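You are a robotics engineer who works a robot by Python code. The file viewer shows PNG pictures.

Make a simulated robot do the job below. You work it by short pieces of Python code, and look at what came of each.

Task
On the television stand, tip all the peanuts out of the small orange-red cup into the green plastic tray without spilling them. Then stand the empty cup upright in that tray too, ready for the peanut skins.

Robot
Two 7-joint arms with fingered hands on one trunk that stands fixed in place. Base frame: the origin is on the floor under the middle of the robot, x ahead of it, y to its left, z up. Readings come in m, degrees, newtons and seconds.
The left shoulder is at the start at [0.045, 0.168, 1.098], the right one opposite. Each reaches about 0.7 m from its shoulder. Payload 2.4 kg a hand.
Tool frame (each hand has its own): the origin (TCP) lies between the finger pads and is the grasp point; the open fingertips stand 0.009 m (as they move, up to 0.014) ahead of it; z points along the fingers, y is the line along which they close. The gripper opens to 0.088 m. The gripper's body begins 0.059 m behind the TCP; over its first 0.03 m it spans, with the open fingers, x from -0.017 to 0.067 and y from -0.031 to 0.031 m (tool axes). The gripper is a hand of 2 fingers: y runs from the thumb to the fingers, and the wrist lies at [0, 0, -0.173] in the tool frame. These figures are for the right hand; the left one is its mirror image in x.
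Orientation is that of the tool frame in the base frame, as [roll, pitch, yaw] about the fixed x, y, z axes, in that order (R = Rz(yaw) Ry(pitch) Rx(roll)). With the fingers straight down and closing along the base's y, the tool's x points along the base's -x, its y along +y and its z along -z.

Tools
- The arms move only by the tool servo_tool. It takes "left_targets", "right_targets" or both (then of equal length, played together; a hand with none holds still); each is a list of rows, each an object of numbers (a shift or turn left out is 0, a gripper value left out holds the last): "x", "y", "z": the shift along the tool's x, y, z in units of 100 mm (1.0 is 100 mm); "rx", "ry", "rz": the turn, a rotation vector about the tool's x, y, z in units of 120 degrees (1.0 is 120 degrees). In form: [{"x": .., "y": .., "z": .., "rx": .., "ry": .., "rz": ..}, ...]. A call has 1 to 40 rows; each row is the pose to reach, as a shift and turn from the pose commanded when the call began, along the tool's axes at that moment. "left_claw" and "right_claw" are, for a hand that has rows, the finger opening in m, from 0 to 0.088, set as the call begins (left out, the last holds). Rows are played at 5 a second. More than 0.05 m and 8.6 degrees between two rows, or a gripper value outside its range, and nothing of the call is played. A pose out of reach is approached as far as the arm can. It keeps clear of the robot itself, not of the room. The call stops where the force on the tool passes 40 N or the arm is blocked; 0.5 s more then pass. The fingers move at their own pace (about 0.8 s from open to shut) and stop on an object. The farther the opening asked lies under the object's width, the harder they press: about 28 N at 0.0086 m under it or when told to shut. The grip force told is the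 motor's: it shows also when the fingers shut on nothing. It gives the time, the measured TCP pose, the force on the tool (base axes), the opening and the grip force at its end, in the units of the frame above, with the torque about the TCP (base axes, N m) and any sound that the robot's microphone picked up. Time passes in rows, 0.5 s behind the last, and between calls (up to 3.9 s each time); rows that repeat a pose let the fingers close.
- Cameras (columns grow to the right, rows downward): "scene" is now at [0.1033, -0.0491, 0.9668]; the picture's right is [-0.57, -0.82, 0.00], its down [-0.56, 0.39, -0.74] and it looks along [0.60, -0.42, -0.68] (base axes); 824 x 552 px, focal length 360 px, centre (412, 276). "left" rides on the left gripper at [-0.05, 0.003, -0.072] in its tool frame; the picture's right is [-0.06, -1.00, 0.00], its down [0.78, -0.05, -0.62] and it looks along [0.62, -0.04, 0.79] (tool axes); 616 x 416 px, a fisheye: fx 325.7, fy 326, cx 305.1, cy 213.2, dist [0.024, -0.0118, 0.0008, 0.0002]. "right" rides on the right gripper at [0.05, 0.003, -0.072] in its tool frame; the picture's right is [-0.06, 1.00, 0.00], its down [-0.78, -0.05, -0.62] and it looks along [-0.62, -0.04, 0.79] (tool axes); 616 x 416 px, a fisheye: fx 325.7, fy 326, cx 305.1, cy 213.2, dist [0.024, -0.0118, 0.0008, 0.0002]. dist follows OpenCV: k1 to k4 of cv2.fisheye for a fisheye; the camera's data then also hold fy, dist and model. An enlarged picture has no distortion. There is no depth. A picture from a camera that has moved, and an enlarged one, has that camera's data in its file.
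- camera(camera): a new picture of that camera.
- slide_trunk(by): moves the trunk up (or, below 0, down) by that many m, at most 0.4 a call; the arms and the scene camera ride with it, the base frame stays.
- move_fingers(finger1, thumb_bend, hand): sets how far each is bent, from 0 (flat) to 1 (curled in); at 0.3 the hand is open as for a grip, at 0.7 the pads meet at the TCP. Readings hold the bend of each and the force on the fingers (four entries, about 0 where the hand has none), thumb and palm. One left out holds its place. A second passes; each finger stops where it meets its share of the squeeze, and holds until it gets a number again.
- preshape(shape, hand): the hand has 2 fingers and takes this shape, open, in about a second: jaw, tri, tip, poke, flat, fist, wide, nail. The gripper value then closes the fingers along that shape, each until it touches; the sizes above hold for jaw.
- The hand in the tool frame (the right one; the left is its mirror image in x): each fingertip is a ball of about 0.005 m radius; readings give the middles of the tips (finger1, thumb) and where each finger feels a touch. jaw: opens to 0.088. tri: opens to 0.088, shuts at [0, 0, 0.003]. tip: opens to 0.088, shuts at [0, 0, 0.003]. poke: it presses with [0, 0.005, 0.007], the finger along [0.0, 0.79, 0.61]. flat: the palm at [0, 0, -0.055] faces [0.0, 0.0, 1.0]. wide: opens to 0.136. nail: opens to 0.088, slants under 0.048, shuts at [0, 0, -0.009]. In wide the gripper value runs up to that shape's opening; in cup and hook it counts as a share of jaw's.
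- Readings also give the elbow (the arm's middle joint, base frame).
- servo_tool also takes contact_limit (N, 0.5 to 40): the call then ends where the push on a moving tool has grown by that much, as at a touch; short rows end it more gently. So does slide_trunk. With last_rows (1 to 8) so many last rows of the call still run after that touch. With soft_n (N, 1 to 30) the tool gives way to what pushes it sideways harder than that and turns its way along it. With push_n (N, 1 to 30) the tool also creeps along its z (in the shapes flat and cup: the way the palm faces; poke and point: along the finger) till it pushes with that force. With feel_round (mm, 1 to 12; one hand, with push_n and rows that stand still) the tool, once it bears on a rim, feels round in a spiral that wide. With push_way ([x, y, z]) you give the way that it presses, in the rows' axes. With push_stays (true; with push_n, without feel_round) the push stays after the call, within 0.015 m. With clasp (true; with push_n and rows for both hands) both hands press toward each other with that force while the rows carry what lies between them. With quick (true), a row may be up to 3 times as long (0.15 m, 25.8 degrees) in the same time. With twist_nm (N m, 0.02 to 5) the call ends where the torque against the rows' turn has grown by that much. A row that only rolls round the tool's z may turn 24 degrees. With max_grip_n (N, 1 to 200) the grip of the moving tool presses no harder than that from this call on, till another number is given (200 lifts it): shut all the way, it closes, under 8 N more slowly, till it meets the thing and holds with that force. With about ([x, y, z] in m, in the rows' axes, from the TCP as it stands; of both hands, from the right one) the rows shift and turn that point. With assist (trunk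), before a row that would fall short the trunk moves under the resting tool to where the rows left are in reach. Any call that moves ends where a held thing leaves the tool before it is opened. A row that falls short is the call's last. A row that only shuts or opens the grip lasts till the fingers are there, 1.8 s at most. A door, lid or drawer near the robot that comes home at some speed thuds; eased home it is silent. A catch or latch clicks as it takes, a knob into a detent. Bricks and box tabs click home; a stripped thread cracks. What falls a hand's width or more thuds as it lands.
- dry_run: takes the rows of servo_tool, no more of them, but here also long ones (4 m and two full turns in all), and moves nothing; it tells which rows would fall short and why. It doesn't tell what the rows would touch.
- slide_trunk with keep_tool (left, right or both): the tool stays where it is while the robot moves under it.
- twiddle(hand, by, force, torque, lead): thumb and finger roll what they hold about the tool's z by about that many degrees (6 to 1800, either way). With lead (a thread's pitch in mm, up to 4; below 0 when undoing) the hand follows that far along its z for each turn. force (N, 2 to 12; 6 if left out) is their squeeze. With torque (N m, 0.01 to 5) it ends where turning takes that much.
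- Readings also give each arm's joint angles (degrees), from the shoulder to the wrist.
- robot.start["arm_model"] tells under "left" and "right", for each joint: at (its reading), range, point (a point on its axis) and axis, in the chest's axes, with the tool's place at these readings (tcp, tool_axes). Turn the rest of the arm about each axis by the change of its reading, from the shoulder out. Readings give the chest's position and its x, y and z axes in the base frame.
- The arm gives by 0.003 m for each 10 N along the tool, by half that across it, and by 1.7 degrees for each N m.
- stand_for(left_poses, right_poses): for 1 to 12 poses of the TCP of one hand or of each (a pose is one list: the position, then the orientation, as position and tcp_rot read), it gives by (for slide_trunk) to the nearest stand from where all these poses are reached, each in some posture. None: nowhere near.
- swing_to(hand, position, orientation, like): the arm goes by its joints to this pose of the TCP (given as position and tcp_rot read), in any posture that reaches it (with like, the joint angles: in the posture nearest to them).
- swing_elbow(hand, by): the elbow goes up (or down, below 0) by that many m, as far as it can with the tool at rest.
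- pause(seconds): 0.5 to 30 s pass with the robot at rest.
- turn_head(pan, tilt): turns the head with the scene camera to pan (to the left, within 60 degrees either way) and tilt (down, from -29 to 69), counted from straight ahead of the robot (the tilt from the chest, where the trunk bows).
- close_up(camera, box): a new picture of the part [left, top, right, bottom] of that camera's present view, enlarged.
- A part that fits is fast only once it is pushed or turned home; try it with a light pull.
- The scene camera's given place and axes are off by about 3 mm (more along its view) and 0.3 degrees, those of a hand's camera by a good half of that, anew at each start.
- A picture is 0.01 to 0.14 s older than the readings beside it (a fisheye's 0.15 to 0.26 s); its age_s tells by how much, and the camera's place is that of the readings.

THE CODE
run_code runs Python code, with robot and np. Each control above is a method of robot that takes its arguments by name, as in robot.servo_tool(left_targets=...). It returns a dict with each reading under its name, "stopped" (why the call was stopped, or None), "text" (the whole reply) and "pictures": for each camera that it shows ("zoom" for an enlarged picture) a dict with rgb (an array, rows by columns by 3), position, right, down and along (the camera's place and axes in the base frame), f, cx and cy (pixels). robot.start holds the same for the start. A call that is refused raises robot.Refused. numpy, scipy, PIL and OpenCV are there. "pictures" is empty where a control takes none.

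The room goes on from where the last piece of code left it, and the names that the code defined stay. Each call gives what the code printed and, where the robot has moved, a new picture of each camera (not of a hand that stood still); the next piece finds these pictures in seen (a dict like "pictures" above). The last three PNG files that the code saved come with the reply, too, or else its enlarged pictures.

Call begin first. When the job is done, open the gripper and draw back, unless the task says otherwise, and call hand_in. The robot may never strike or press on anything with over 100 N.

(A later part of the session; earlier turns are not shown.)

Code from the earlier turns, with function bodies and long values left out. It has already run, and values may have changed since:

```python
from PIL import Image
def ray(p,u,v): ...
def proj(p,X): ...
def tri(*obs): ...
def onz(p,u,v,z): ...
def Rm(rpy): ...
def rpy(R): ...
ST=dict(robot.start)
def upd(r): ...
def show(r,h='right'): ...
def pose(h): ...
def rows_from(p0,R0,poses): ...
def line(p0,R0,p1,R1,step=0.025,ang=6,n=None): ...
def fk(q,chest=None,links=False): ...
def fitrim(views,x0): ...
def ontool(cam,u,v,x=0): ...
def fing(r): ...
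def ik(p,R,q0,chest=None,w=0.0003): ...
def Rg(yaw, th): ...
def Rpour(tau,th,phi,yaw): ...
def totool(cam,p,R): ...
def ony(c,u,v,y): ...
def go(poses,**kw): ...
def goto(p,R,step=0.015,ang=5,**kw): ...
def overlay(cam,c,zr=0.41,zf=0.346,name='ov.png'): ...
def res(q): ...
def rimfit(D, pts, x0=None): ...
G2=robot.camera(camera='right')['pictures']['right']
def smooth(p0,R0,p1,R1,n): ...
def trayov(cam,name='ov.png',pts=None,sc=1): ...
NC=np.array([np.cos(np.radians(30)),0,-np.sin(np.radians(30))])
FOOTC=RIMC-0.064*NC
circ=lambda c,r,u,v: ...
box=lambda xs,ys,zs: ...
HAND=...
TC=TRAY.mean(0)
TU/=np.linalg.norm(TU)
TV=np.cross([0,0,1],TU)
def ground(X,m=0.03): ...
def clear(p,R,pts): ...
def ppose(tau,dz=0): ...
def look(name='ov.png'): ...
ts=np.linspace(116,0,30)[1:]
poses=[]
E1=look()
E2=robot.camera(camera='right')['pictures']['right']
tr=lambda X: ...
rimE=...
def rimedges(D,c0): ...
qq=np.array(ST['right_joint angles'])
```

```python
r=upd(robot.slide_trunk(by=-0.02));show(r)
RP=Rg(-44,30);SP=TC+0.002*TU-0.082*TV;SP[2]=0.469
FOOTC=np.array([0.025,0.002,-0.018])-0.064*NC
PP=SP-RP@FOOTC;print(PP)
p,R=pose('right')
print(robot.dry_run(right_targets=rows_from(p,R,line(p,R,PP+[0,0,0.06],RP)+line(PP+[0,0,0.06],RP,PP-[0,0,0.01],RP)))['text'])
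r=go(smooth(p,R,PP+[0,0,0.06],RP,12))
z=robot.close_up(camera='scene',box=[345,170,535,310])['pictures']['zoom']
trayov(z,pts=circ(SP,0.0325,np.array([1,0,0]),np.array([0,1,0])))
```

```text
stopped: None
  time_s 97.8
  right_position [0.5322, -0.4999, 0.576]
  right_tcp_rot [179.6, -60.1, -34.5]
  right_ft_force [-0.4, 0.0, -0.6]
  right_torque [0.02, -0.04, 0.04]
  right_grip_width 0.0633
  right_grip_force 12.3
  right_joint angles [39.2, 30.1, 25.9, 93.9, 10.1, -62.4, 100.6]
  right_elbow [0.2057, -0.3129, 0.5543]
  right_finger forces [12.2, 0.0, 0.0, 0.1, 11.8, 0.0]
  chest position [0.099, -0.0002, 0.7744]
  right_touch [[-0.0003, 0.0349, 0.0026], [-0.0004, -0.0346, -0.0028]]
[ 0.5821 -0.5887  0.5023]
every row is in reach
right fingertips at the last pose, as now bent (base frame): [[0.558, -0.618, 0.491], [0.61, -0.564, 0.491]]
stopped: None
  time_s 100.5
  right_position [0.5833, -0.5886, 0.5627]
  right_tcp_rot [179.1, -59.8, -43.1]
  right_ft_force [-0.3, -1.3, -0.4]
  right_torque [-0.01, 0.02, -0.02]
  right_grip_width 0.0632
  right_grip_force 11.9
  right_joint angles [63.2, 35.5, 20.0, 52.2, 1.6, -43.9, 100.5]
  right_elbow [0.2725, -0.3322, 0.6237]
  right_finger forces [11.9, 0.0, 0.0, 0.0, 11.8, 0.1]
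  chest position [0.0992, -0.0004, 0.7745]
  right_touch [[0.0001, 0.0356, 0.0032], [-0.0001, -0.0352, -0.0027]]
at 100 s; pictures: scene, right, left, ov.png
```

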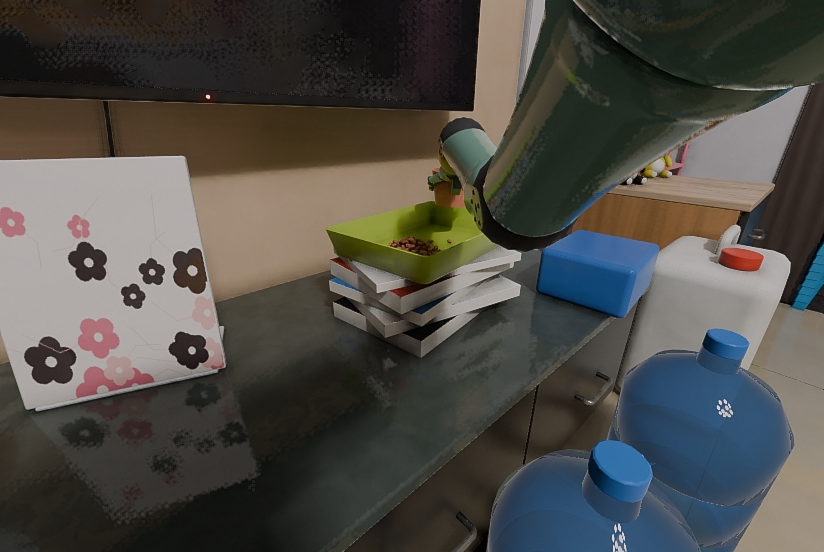

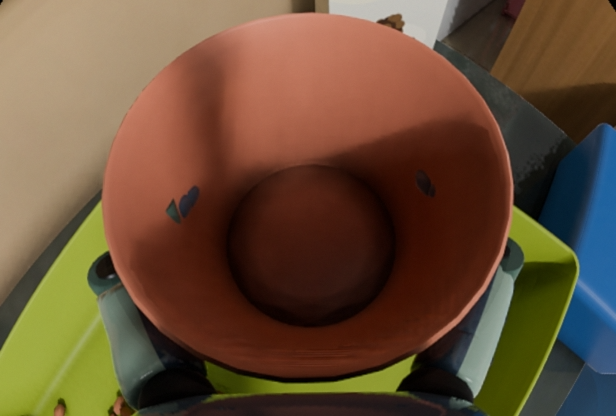

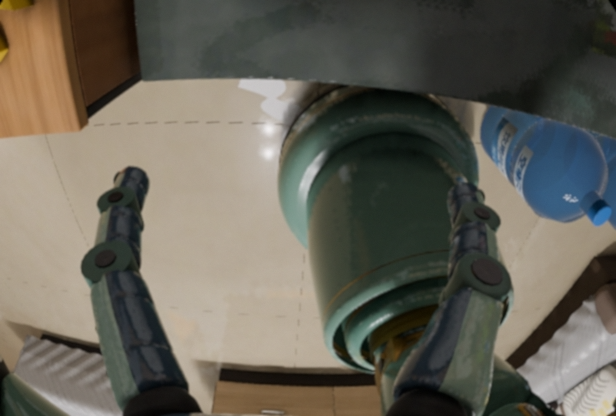

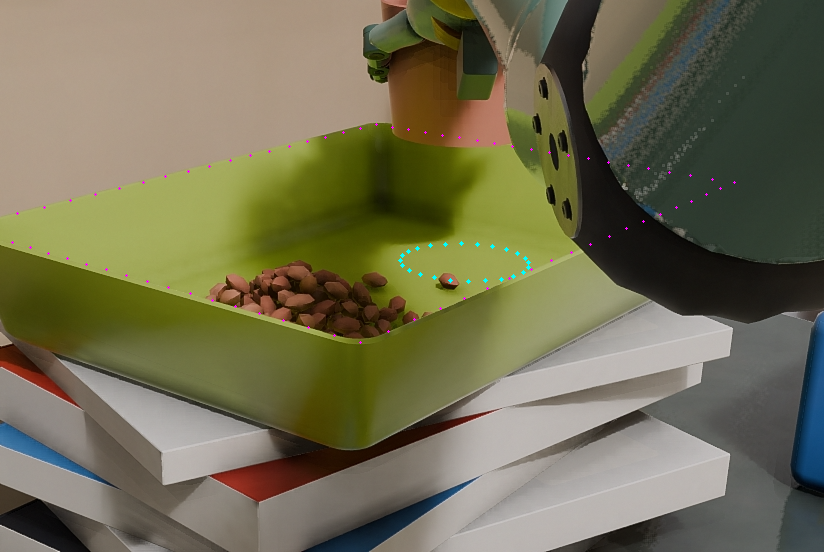

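```python
E3=robot.camera(camera='right')['pictures']['right'];E4=z
print('scene only',tri((E1,497,371),(E4,449,281)),tri((E1,429,370),(E4,374,280)))
for uv in[(60,407),(120,405)]:
    print(uv,tri((E4,449,281),(E3,*uv)),tri((E4,374,280),(E3,*uv)),onz(E3,*uv,0.474))
print(tri((E4,449,281),(E2,215,372)),tri((E4,374,280),(E2,215,372)))
r=upd(robot.swing_elbow(hand='right',by=0.05));show(r)
z=robot.close_up(camera='scene',box=[375,170,535,290])['pictures']['zoom']
trayov(z,pts=circ(SP,0.0325,np.array([1,0,0]),np.array([0,1,0])))
```

```text
scene only (array([ 0.5503, -0.5452,  0.4743]), [0.0003, 0.0003]) (array([ 0.5773, -0.5226,  0.4731]), [0.0, 0.0])
(60, 407) (array([ 0.5587, -0.4979,  0.5184]), [0.0504, 0.0504]) (array([ 0.5749, -0.48  ,  0.51  ]), [0.0381, 0.0381]) [ 0.6263 -0.4091  0.474 ]
(120, 405) (array([ 0.5577, -0.5039,  0.5042]), [0.0393, 0.0393]) (array([ 0.573 , -0.4882,  0.496 ]), [0.0251, 0.0251]) [ 0.6006 -0.4527  0.474 ]
(array([ 0.4952, -0.4459,  0.5167]), [0.0262, 0.0262]) (array([ 0.5073, -0.4355,  0.5118]), [0.0122, 0.0122])
stopped: None
  time_s 102.1
  right_position [0.5835, -0.589, 0.5631]
  right_tcp_rot [179.1, -59.8, -43.2]
  right_ft_force [-0.4, 0.4, -1.5]
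  right_torque [0.03, 0.0, 0.01]
  right_grip_width 0.0627
  right_grip_force 12.8
  right_joint angles [67.1, 57.8, -32.9, 52.2, 23.2, -38.6, 136.7]
  right_elbow [0.2396, -0.3863, 0.673]
  right_finger forces [12.6, 0.0, 0.1, 0.1, 12.5, 0.0]
  chest position [0.0993, -0.0005, 0.774]
  right_touch [[-0.0004, 0.0337, 0.0031], [-0.0003, -0.0351, -0.0035]]
at 102 s; pictures: scene, ov.png
```

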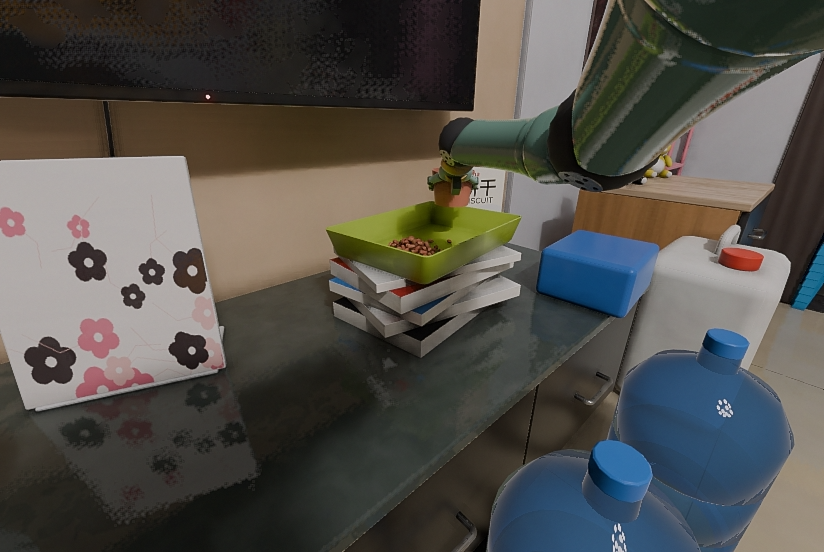

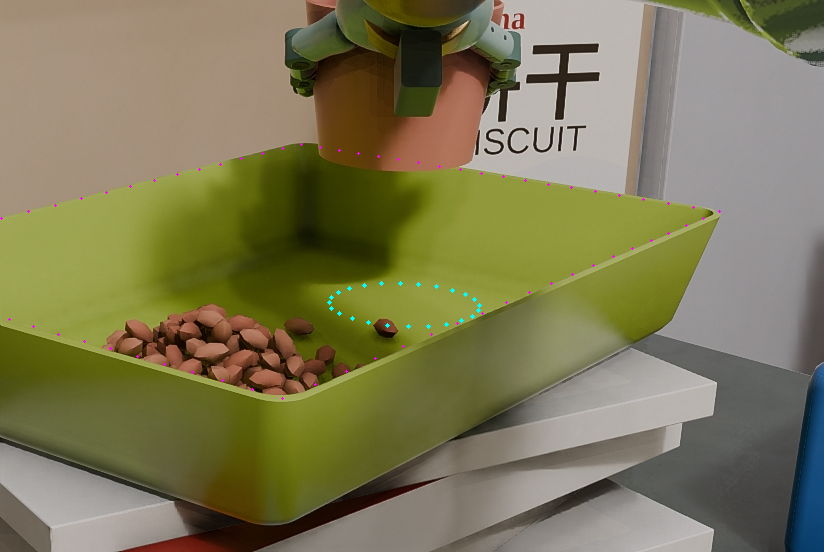

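```python
r=goto(PP+[0,0,0.012],RP,step=0.005,contact_limit=3)
r=upd(robot.pause(seconds=1.5));print(r['right_mean force'],r['right_position'],r['right_tcp_rot'])
z=robot.close_up(camera='scene',box=[375,170,535,290])['pictures']['zoom'];Image.fromarray(z['rgb']).save('ov.png')
```

```text
stopped: None
  time_s 104.6
  right_position [0.5809, -0.5871, 0.5134]
  right_tcp_rot [-179.2, -60.3, -44.8]
  right_ft_force [0.0, -0.7, -0.5]
  right_torque [-0.01, 0.04, 0.0]
  right_grip_width 0.0627
  right_grip_force 11.3
  right_joint angles [64.6, 52.5, -31.6, 43.6, 17.4, -30.0, 140.4]
  right_elbow [0.2492, -0.3725, 0.6521]
  right_finger forces [12.5, 0.1, 0.0, 0.1, 12.4, 0.0]
  chest position [0.0993, -0.0005, 0.774]
  right_touch [[-0.0008, 0.0338, 0.0031], [0.0003, -0.0344, -0.0027]]
[-0.08, -0.17, -0.43] [0.581, -0.587, 0.5135] [-179.3, -60.2, -44.7]
at 106 s; pictures: scene, right, ov.png
```

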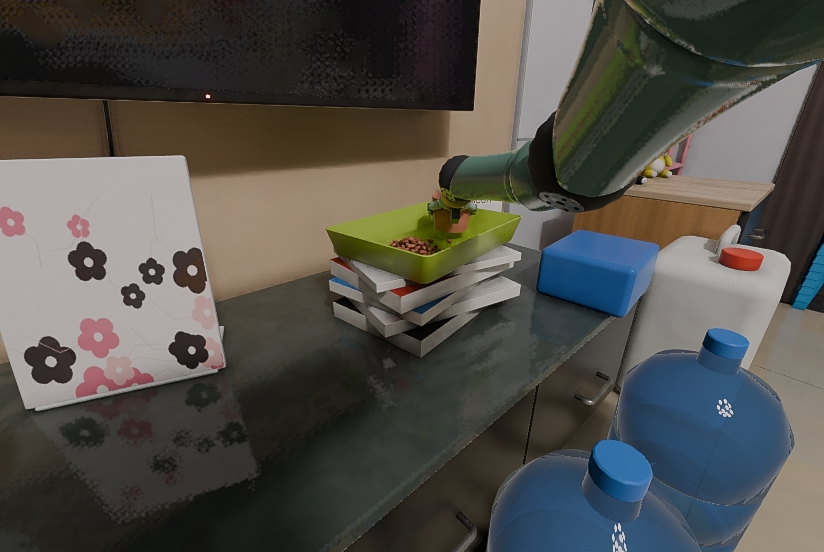

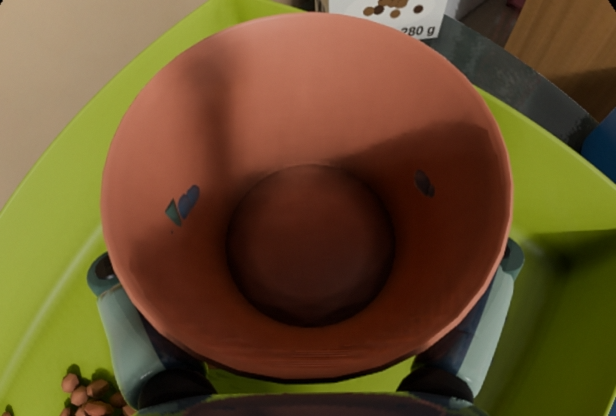

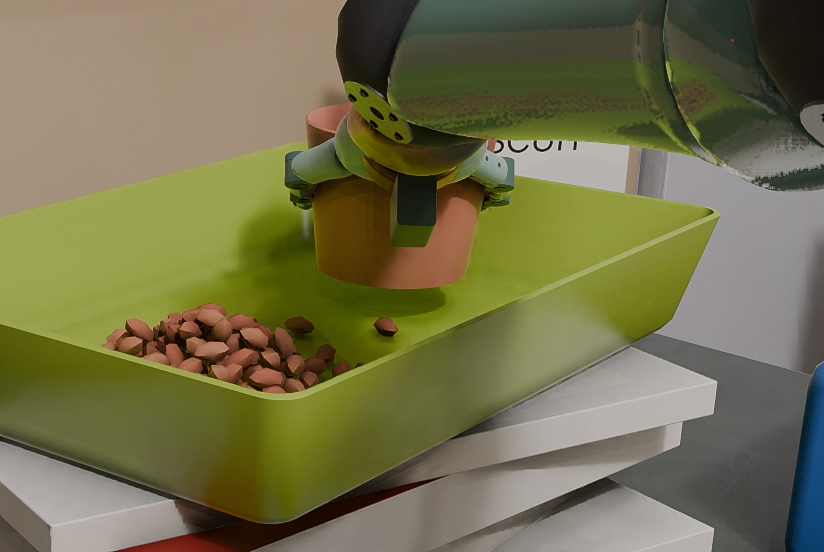

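```python
p,R=pose('right')
r=goto(p-[0,0,0.021],R,step=0.001,contact_limit=2.5)
r=upd(robot.pause(seconds=1.5));print(r['right_mean force'],r['right_position'],r['right_tcp_rot'],r['right_torque'])
z=robot.close_up(camera='scene',box=[375,170,535,290])['pictures']['zoom'];Image.fromarray(z['rgb']).save('ov.png')
```

```text
stopped: stopped in row 20 (right hand): the force on the tool changed by as much as was asked; the commanded pose now lies on the row's line, as far along as the tool got
  time_s 110.5
  right_position [0.5806, -0.5883, 0.4968]
  right_tcp_rot [-179.3, -60.3, -44.4]
  right_ft_force [0.3, 0.5, 1.1]
  right_torque [-0.04, 0.02, -0.02]
  right_grip_width 0.0623
  right_grip_force 12.0
  right_joint angles [65.5, 49.9, -31.5, 38.1, 15.7, -26.2, 140.0]
  right_elbow [0.2588, -0.3657, 0.6454]
  right_finger forces [12.2, 0.1, 0.0, 0.0, 12.5, 0.0]
  chest position [0.0991, -0.0002, 0.774]
  right_touch [[0.0001, 0.0338, 0.0027], [-0.0002, -0.0346, -0.0029]]
[-0.07, 0.19, 1.9] [0.5806, -0.5883, 0.4969] [-179.3, -60.3, -44.4] [-0.05, 0.05, 0.01]
at 112 s; pictures: scene, right, ov.png
```

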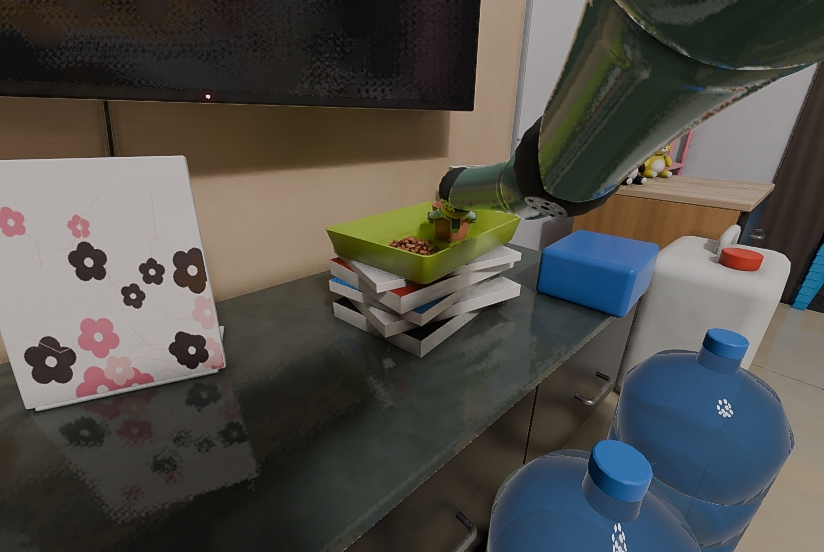

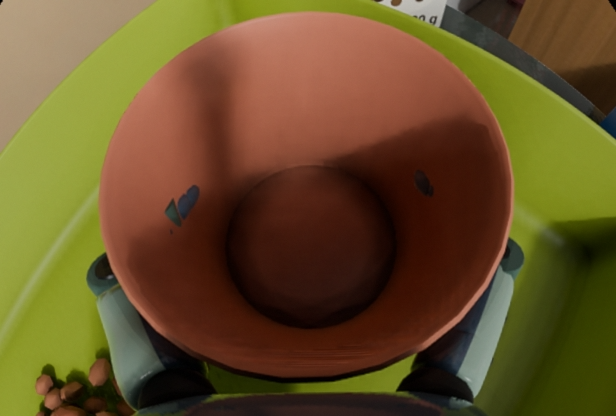

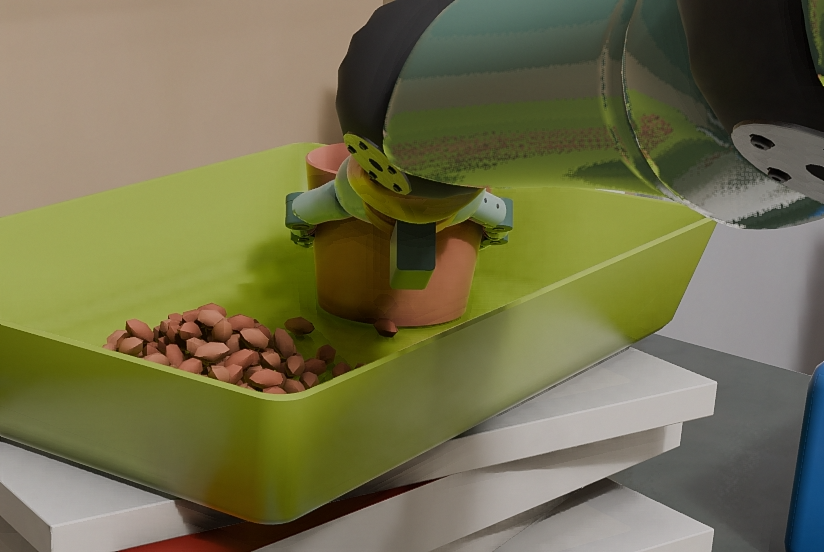

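```python
r=upd(robot.servo_tool(right_targets=[{}]*5,right_claw=0.04,max_grip_n=3));print(r['right_grip_width'],r['right_grip_force'],r['right_mean force'])
r=upd(robot.servo_tool(right_targets=[{}]*4,right_claw=0.078));print(r['right_grip_width'],r['right_grip_force'],r['right_mean force'],r['stopped'])
r=upd(robot.servo_tool(right_targets=[{}]*4,right_claw=0.10));show(r)
z=robot.close_up(camera='scene',box=[375,170,535,290])['pictures']['zoom'];Image.fromarray(z['rgb']).save('ov.png')
```

```text
0.0647 2.8 [-0.19, 0.29, 0.9]
0.0774 0.0 [0.03, 0.37, 0.47] None
stopped: None
  time_s 116.4
  right_position [0.5806, -0.5885, 0.4965]
  right_tcp_rot [-179.3, -60.2, -44.8]
  right_ft_force [-0.2, -0.8, -0.4]
  right_torque [0.01, 0.02, -0.03]
  right_grip_width 0.0977
  right_grip_force 0.0
  right_joint angles [65.5, 49.9, -31.5, 38.0, 15.8, -26.1, 140.0]
  right_elbow [0.2588, -0.3657, 0.6454]
  right_finger forces [0.0, 0.0, 0.0, 0.0, 0.1, 0.1]
  chest position [0.0993, -0.0004, 0.774]
at 116 s; pictures: scene, right, ov.png
```

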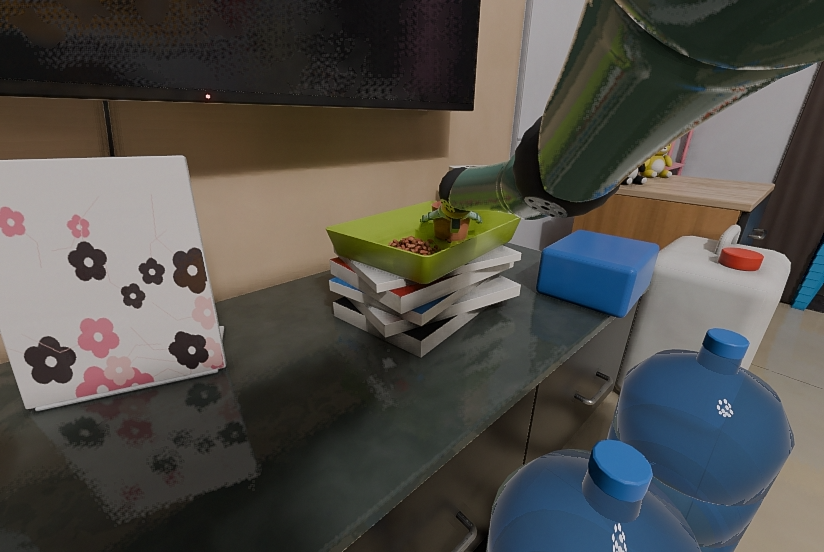

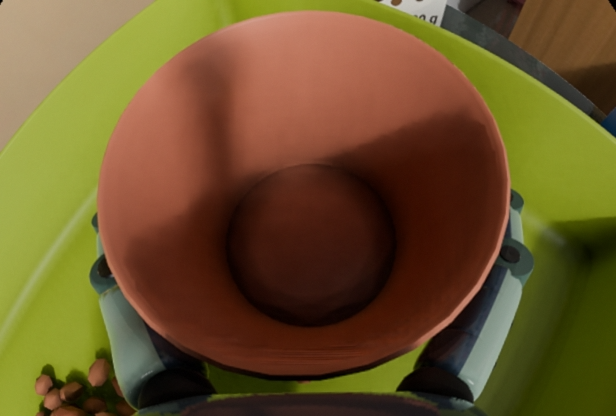

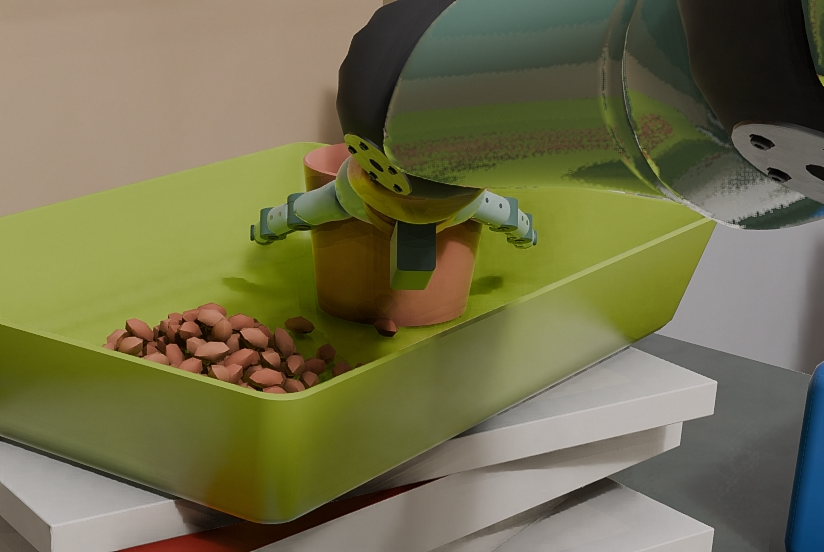

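```python
p,R=pose('right')
back=-R[:,2].copy();back[2]=0;back/=np.linalg.norm(back)
p1=p+0.05*back+[0,0,0.042]
r=goto(p1,R,step=0.006,contact_limit=4)
if r and not r['stopped']:
    p,R=pose('right')
    r=go(smooth(p,R,[0.52,-0.49,0.66],Rg(-35,40),16))
F1=robot.camera(camera='right')['pictures']['right']
z=robot.close_up(camera='scene',box=[315,160,535,310])['pictures']['zoom'];trayov(z)
```

```text
stopped: None
  time_s 119.5
  right_position [0.544, -0.5531, 0.5394]
  right_tcp_rot [-179.1, -60.3, -44.8]
  right_ft_force [-0.6, -0.5, 0.8]
  right_torque [0.01, 0.02, -0.01]
  right_grip_width 0.0977
  right_grip_force 0.2
  right_joint angles [45.4, 64.0, -23.5, 74.4, 14.7, -44.9, 154.8]
  right_elbow [0.1877, -0.4069, 0.6583]
  right_finger forces [0.1, 0.1, 0.0, 0.1, 0.1, 0.0]
  chest position [0.099, -0.0005, 0.774]
stopped: None
  time_s 122.9
  right_position [0.5219, -0.4902, 0.6608]
  right_tcp_rot [179.8, -50.0, -35.1]
  right_ft_force [0.1, -0.3, 0.5]
  right_torque [0.02, -0.04, -0.01]
  right_grip_width 0.0977
  right_grip_force 0.1
  right_joint angles [51.5, 80.1, -19.6, 97.4, 45.3, -66.2, 140.6]
  right_elbow [0.1632, -0.4333, 0.7313]
  right_finger forces [0.1, 0.0, 0.0, 0.1, 0.0, 0.2]
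  chest position [0.099, -0.0005, 0.774]
at 123 s; pictures: scene, right, ov.png
```

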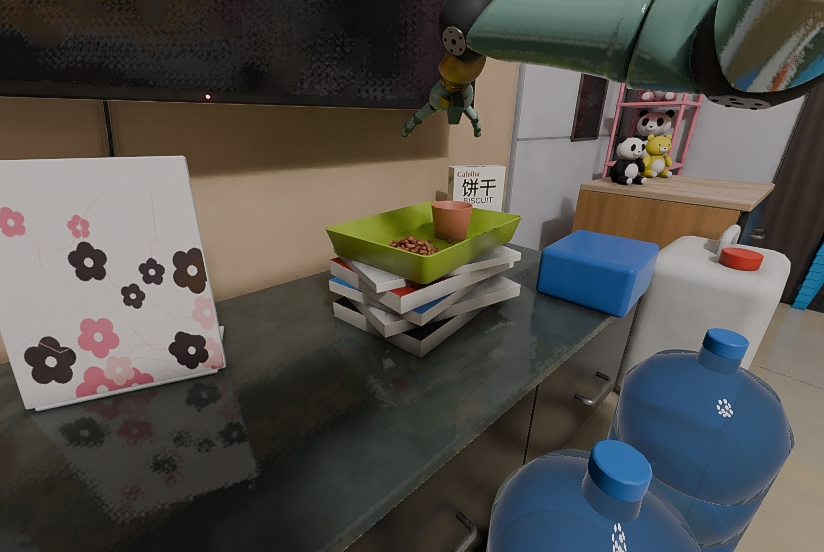

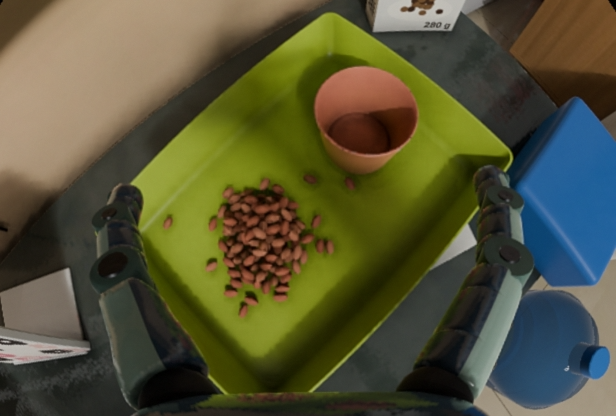

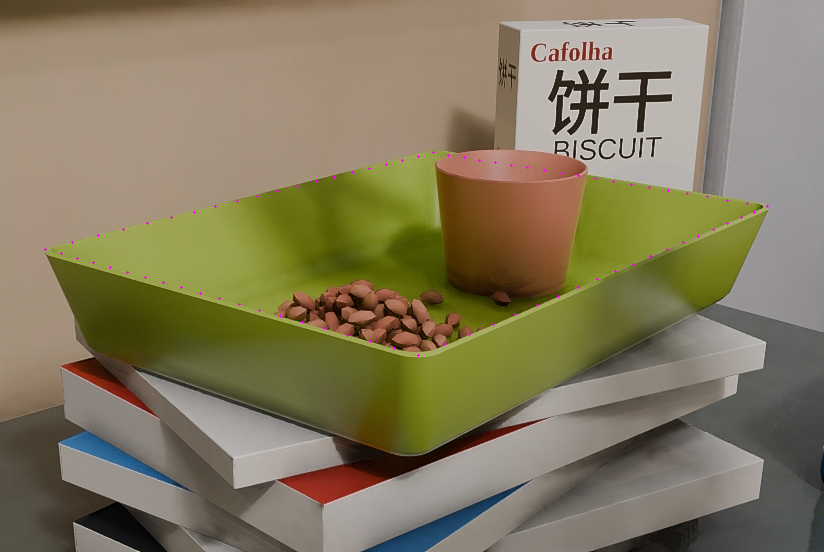

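```python
p,R=pose('right')
r=go(smooth(p,R,[0.45,-0.40,0.70],Rg(-25,45),12))
F2=robot.camera(camera='right')['pictures']['right']
r=upd(robot.slide_trunk(by=0.25));show(r)
r=upd(robot.turn_head(pan=-38,tilt=40))
r=upd(robot.pause(seconds=2))
Image.fromarray(F2['rgb']).resize((1232,832)).save('a.png')
s=robot.camera(camera='scene')['pictures']['scene'];u,v=proj(s,TC-[0,0,0.05])[0]
Image.fromarray(robot.close_up(camera='scene',box=[int(u-165),int(v-100),int(u+165),int(v+120)])['pictures']['zoom']['rgb']).save('b.png')
```

```text
stopped: None
  time_s 125.6
  right_position [0.4503, -0.4005, 0.7001]
  right_tcp_rot [180.0, -45.0, -24.7]
  right_ft_force [-0.1, -0.2, -0.8]
  right_torque [0.01, 0.02, 0.0]
  right_grip_width 0.0977
  right_grip_force 0.1
  right_joint angles [51.8, 109.3, -27.4, 124.5, 66.0, -57.0, 153.4]
  right_elbow [0.0982, -0.4276, 0.8455]
  right_finger forces [0.1, 0.0, 0.0, 0.0, 0.0, 0.1]
  chest position [0.0986, -0.0003, 0.774]
stopped: None
  time_s 129.3
  right_position [0.4505, -0.4007, 0.9484]
  right_tcp_rot [-180.0, -44.9, -24.7]
  right_ft_force [0.7, -0.4, 0.7]
  right_torque [-0.01, 0.0, 0.03]
  right_grip_width 0.0977
  right_grip_force 0.2
  right_joint angles [42.4, 76.1, -14.0, 111.8, 52.5, -82.9, 136.4]
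  right_elbow [0.1207, -0.4277, 0.9746]
  right_finger forces [0.0, 0.0, 0.0, 0.1, 0.1, 0.1]
  chest position [0.0403, -0.0009, 1.0212]
at 132 s; pictures: scene, right, left, a.png, b.png
```

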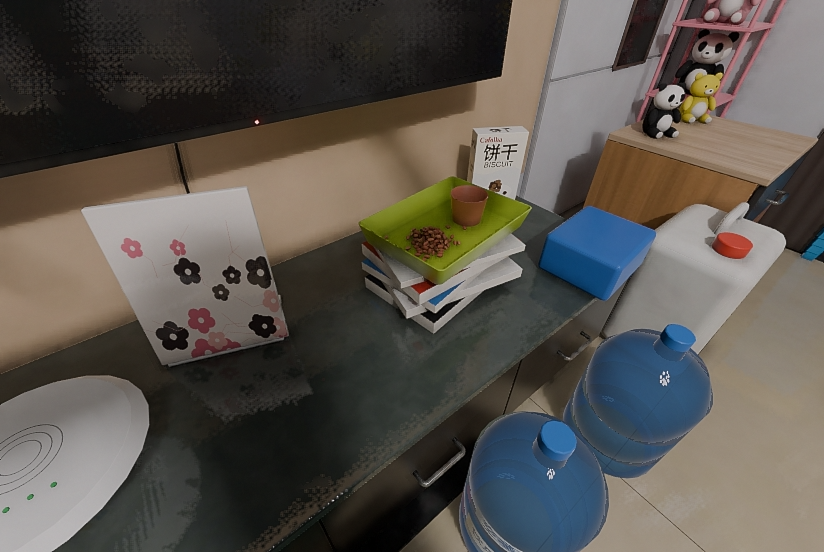

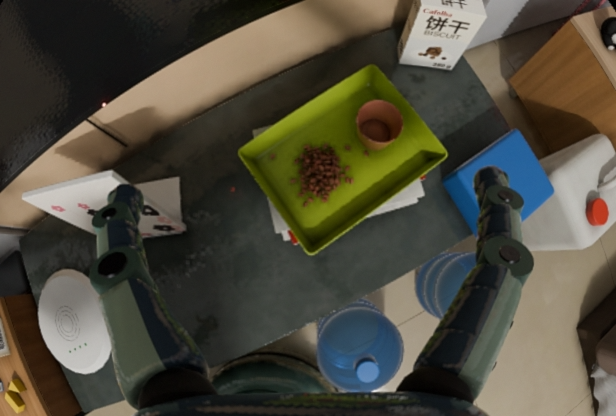

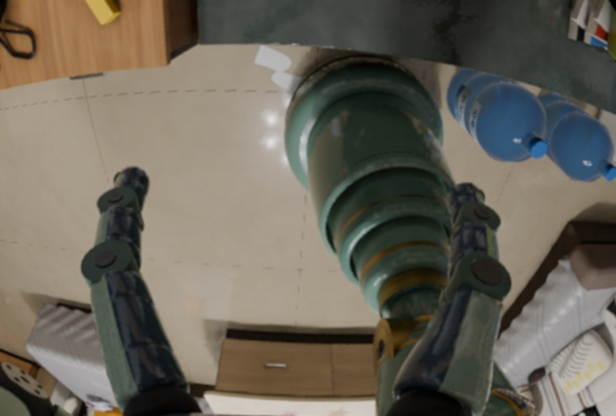

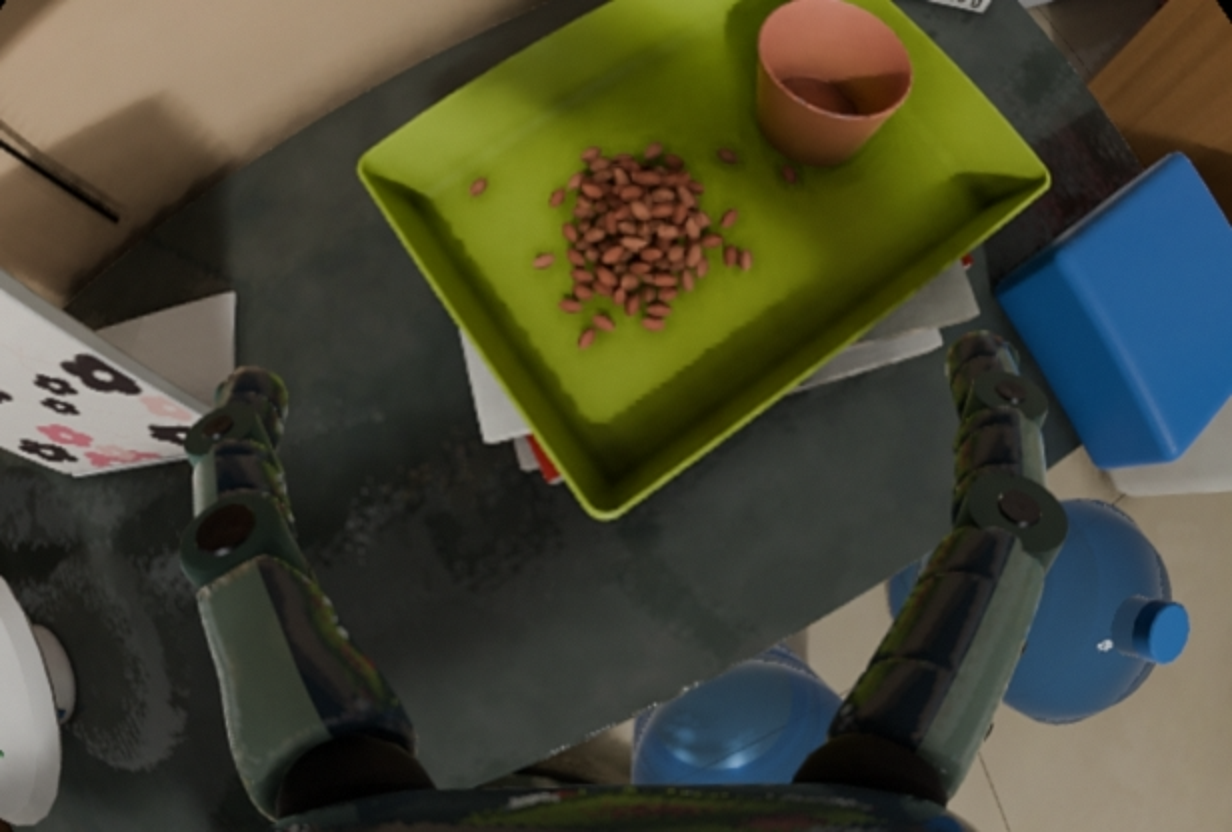

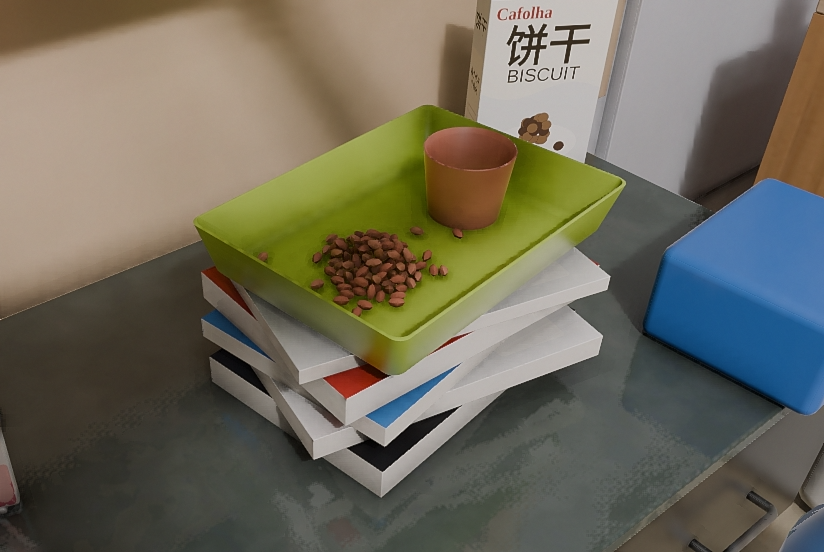

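```python
H=robot.camera(camera='right')['pictures']['right'];s=robot.camera(camera='scene')['pictures']['scene']
led,e=tri((H,104,104),(s,257,122));m=led.copy();m[2]=2*0.346-m[2]
print('lamp',led,e,'its mirror image in the hand picture',proj(H,m))
X=onz(H,232,189,0.35);print('speck on the stand would be at',X,'earlier hand picture',proj(F2,X)*2)
z=robot.close_up(camera='right',box=[190,60,460,270])
```

```text
lamp [ 0.7312 -0.2303  0.7063] [0.0033, 0.0033] its mirror image in the hand picture [[234.2393 195.0277]]
speck on the stand would be at [ 0.6432 -0.2897  0.35  ] earlier hand picture [[378.0905 312.3041]]
at 132 s; pictures: 153_zoom.png
```

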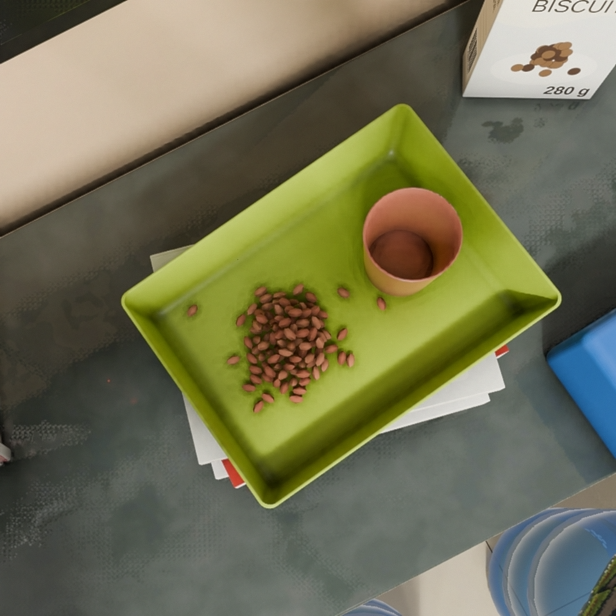

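Request:
hand_in()

```text
Handed in.
```

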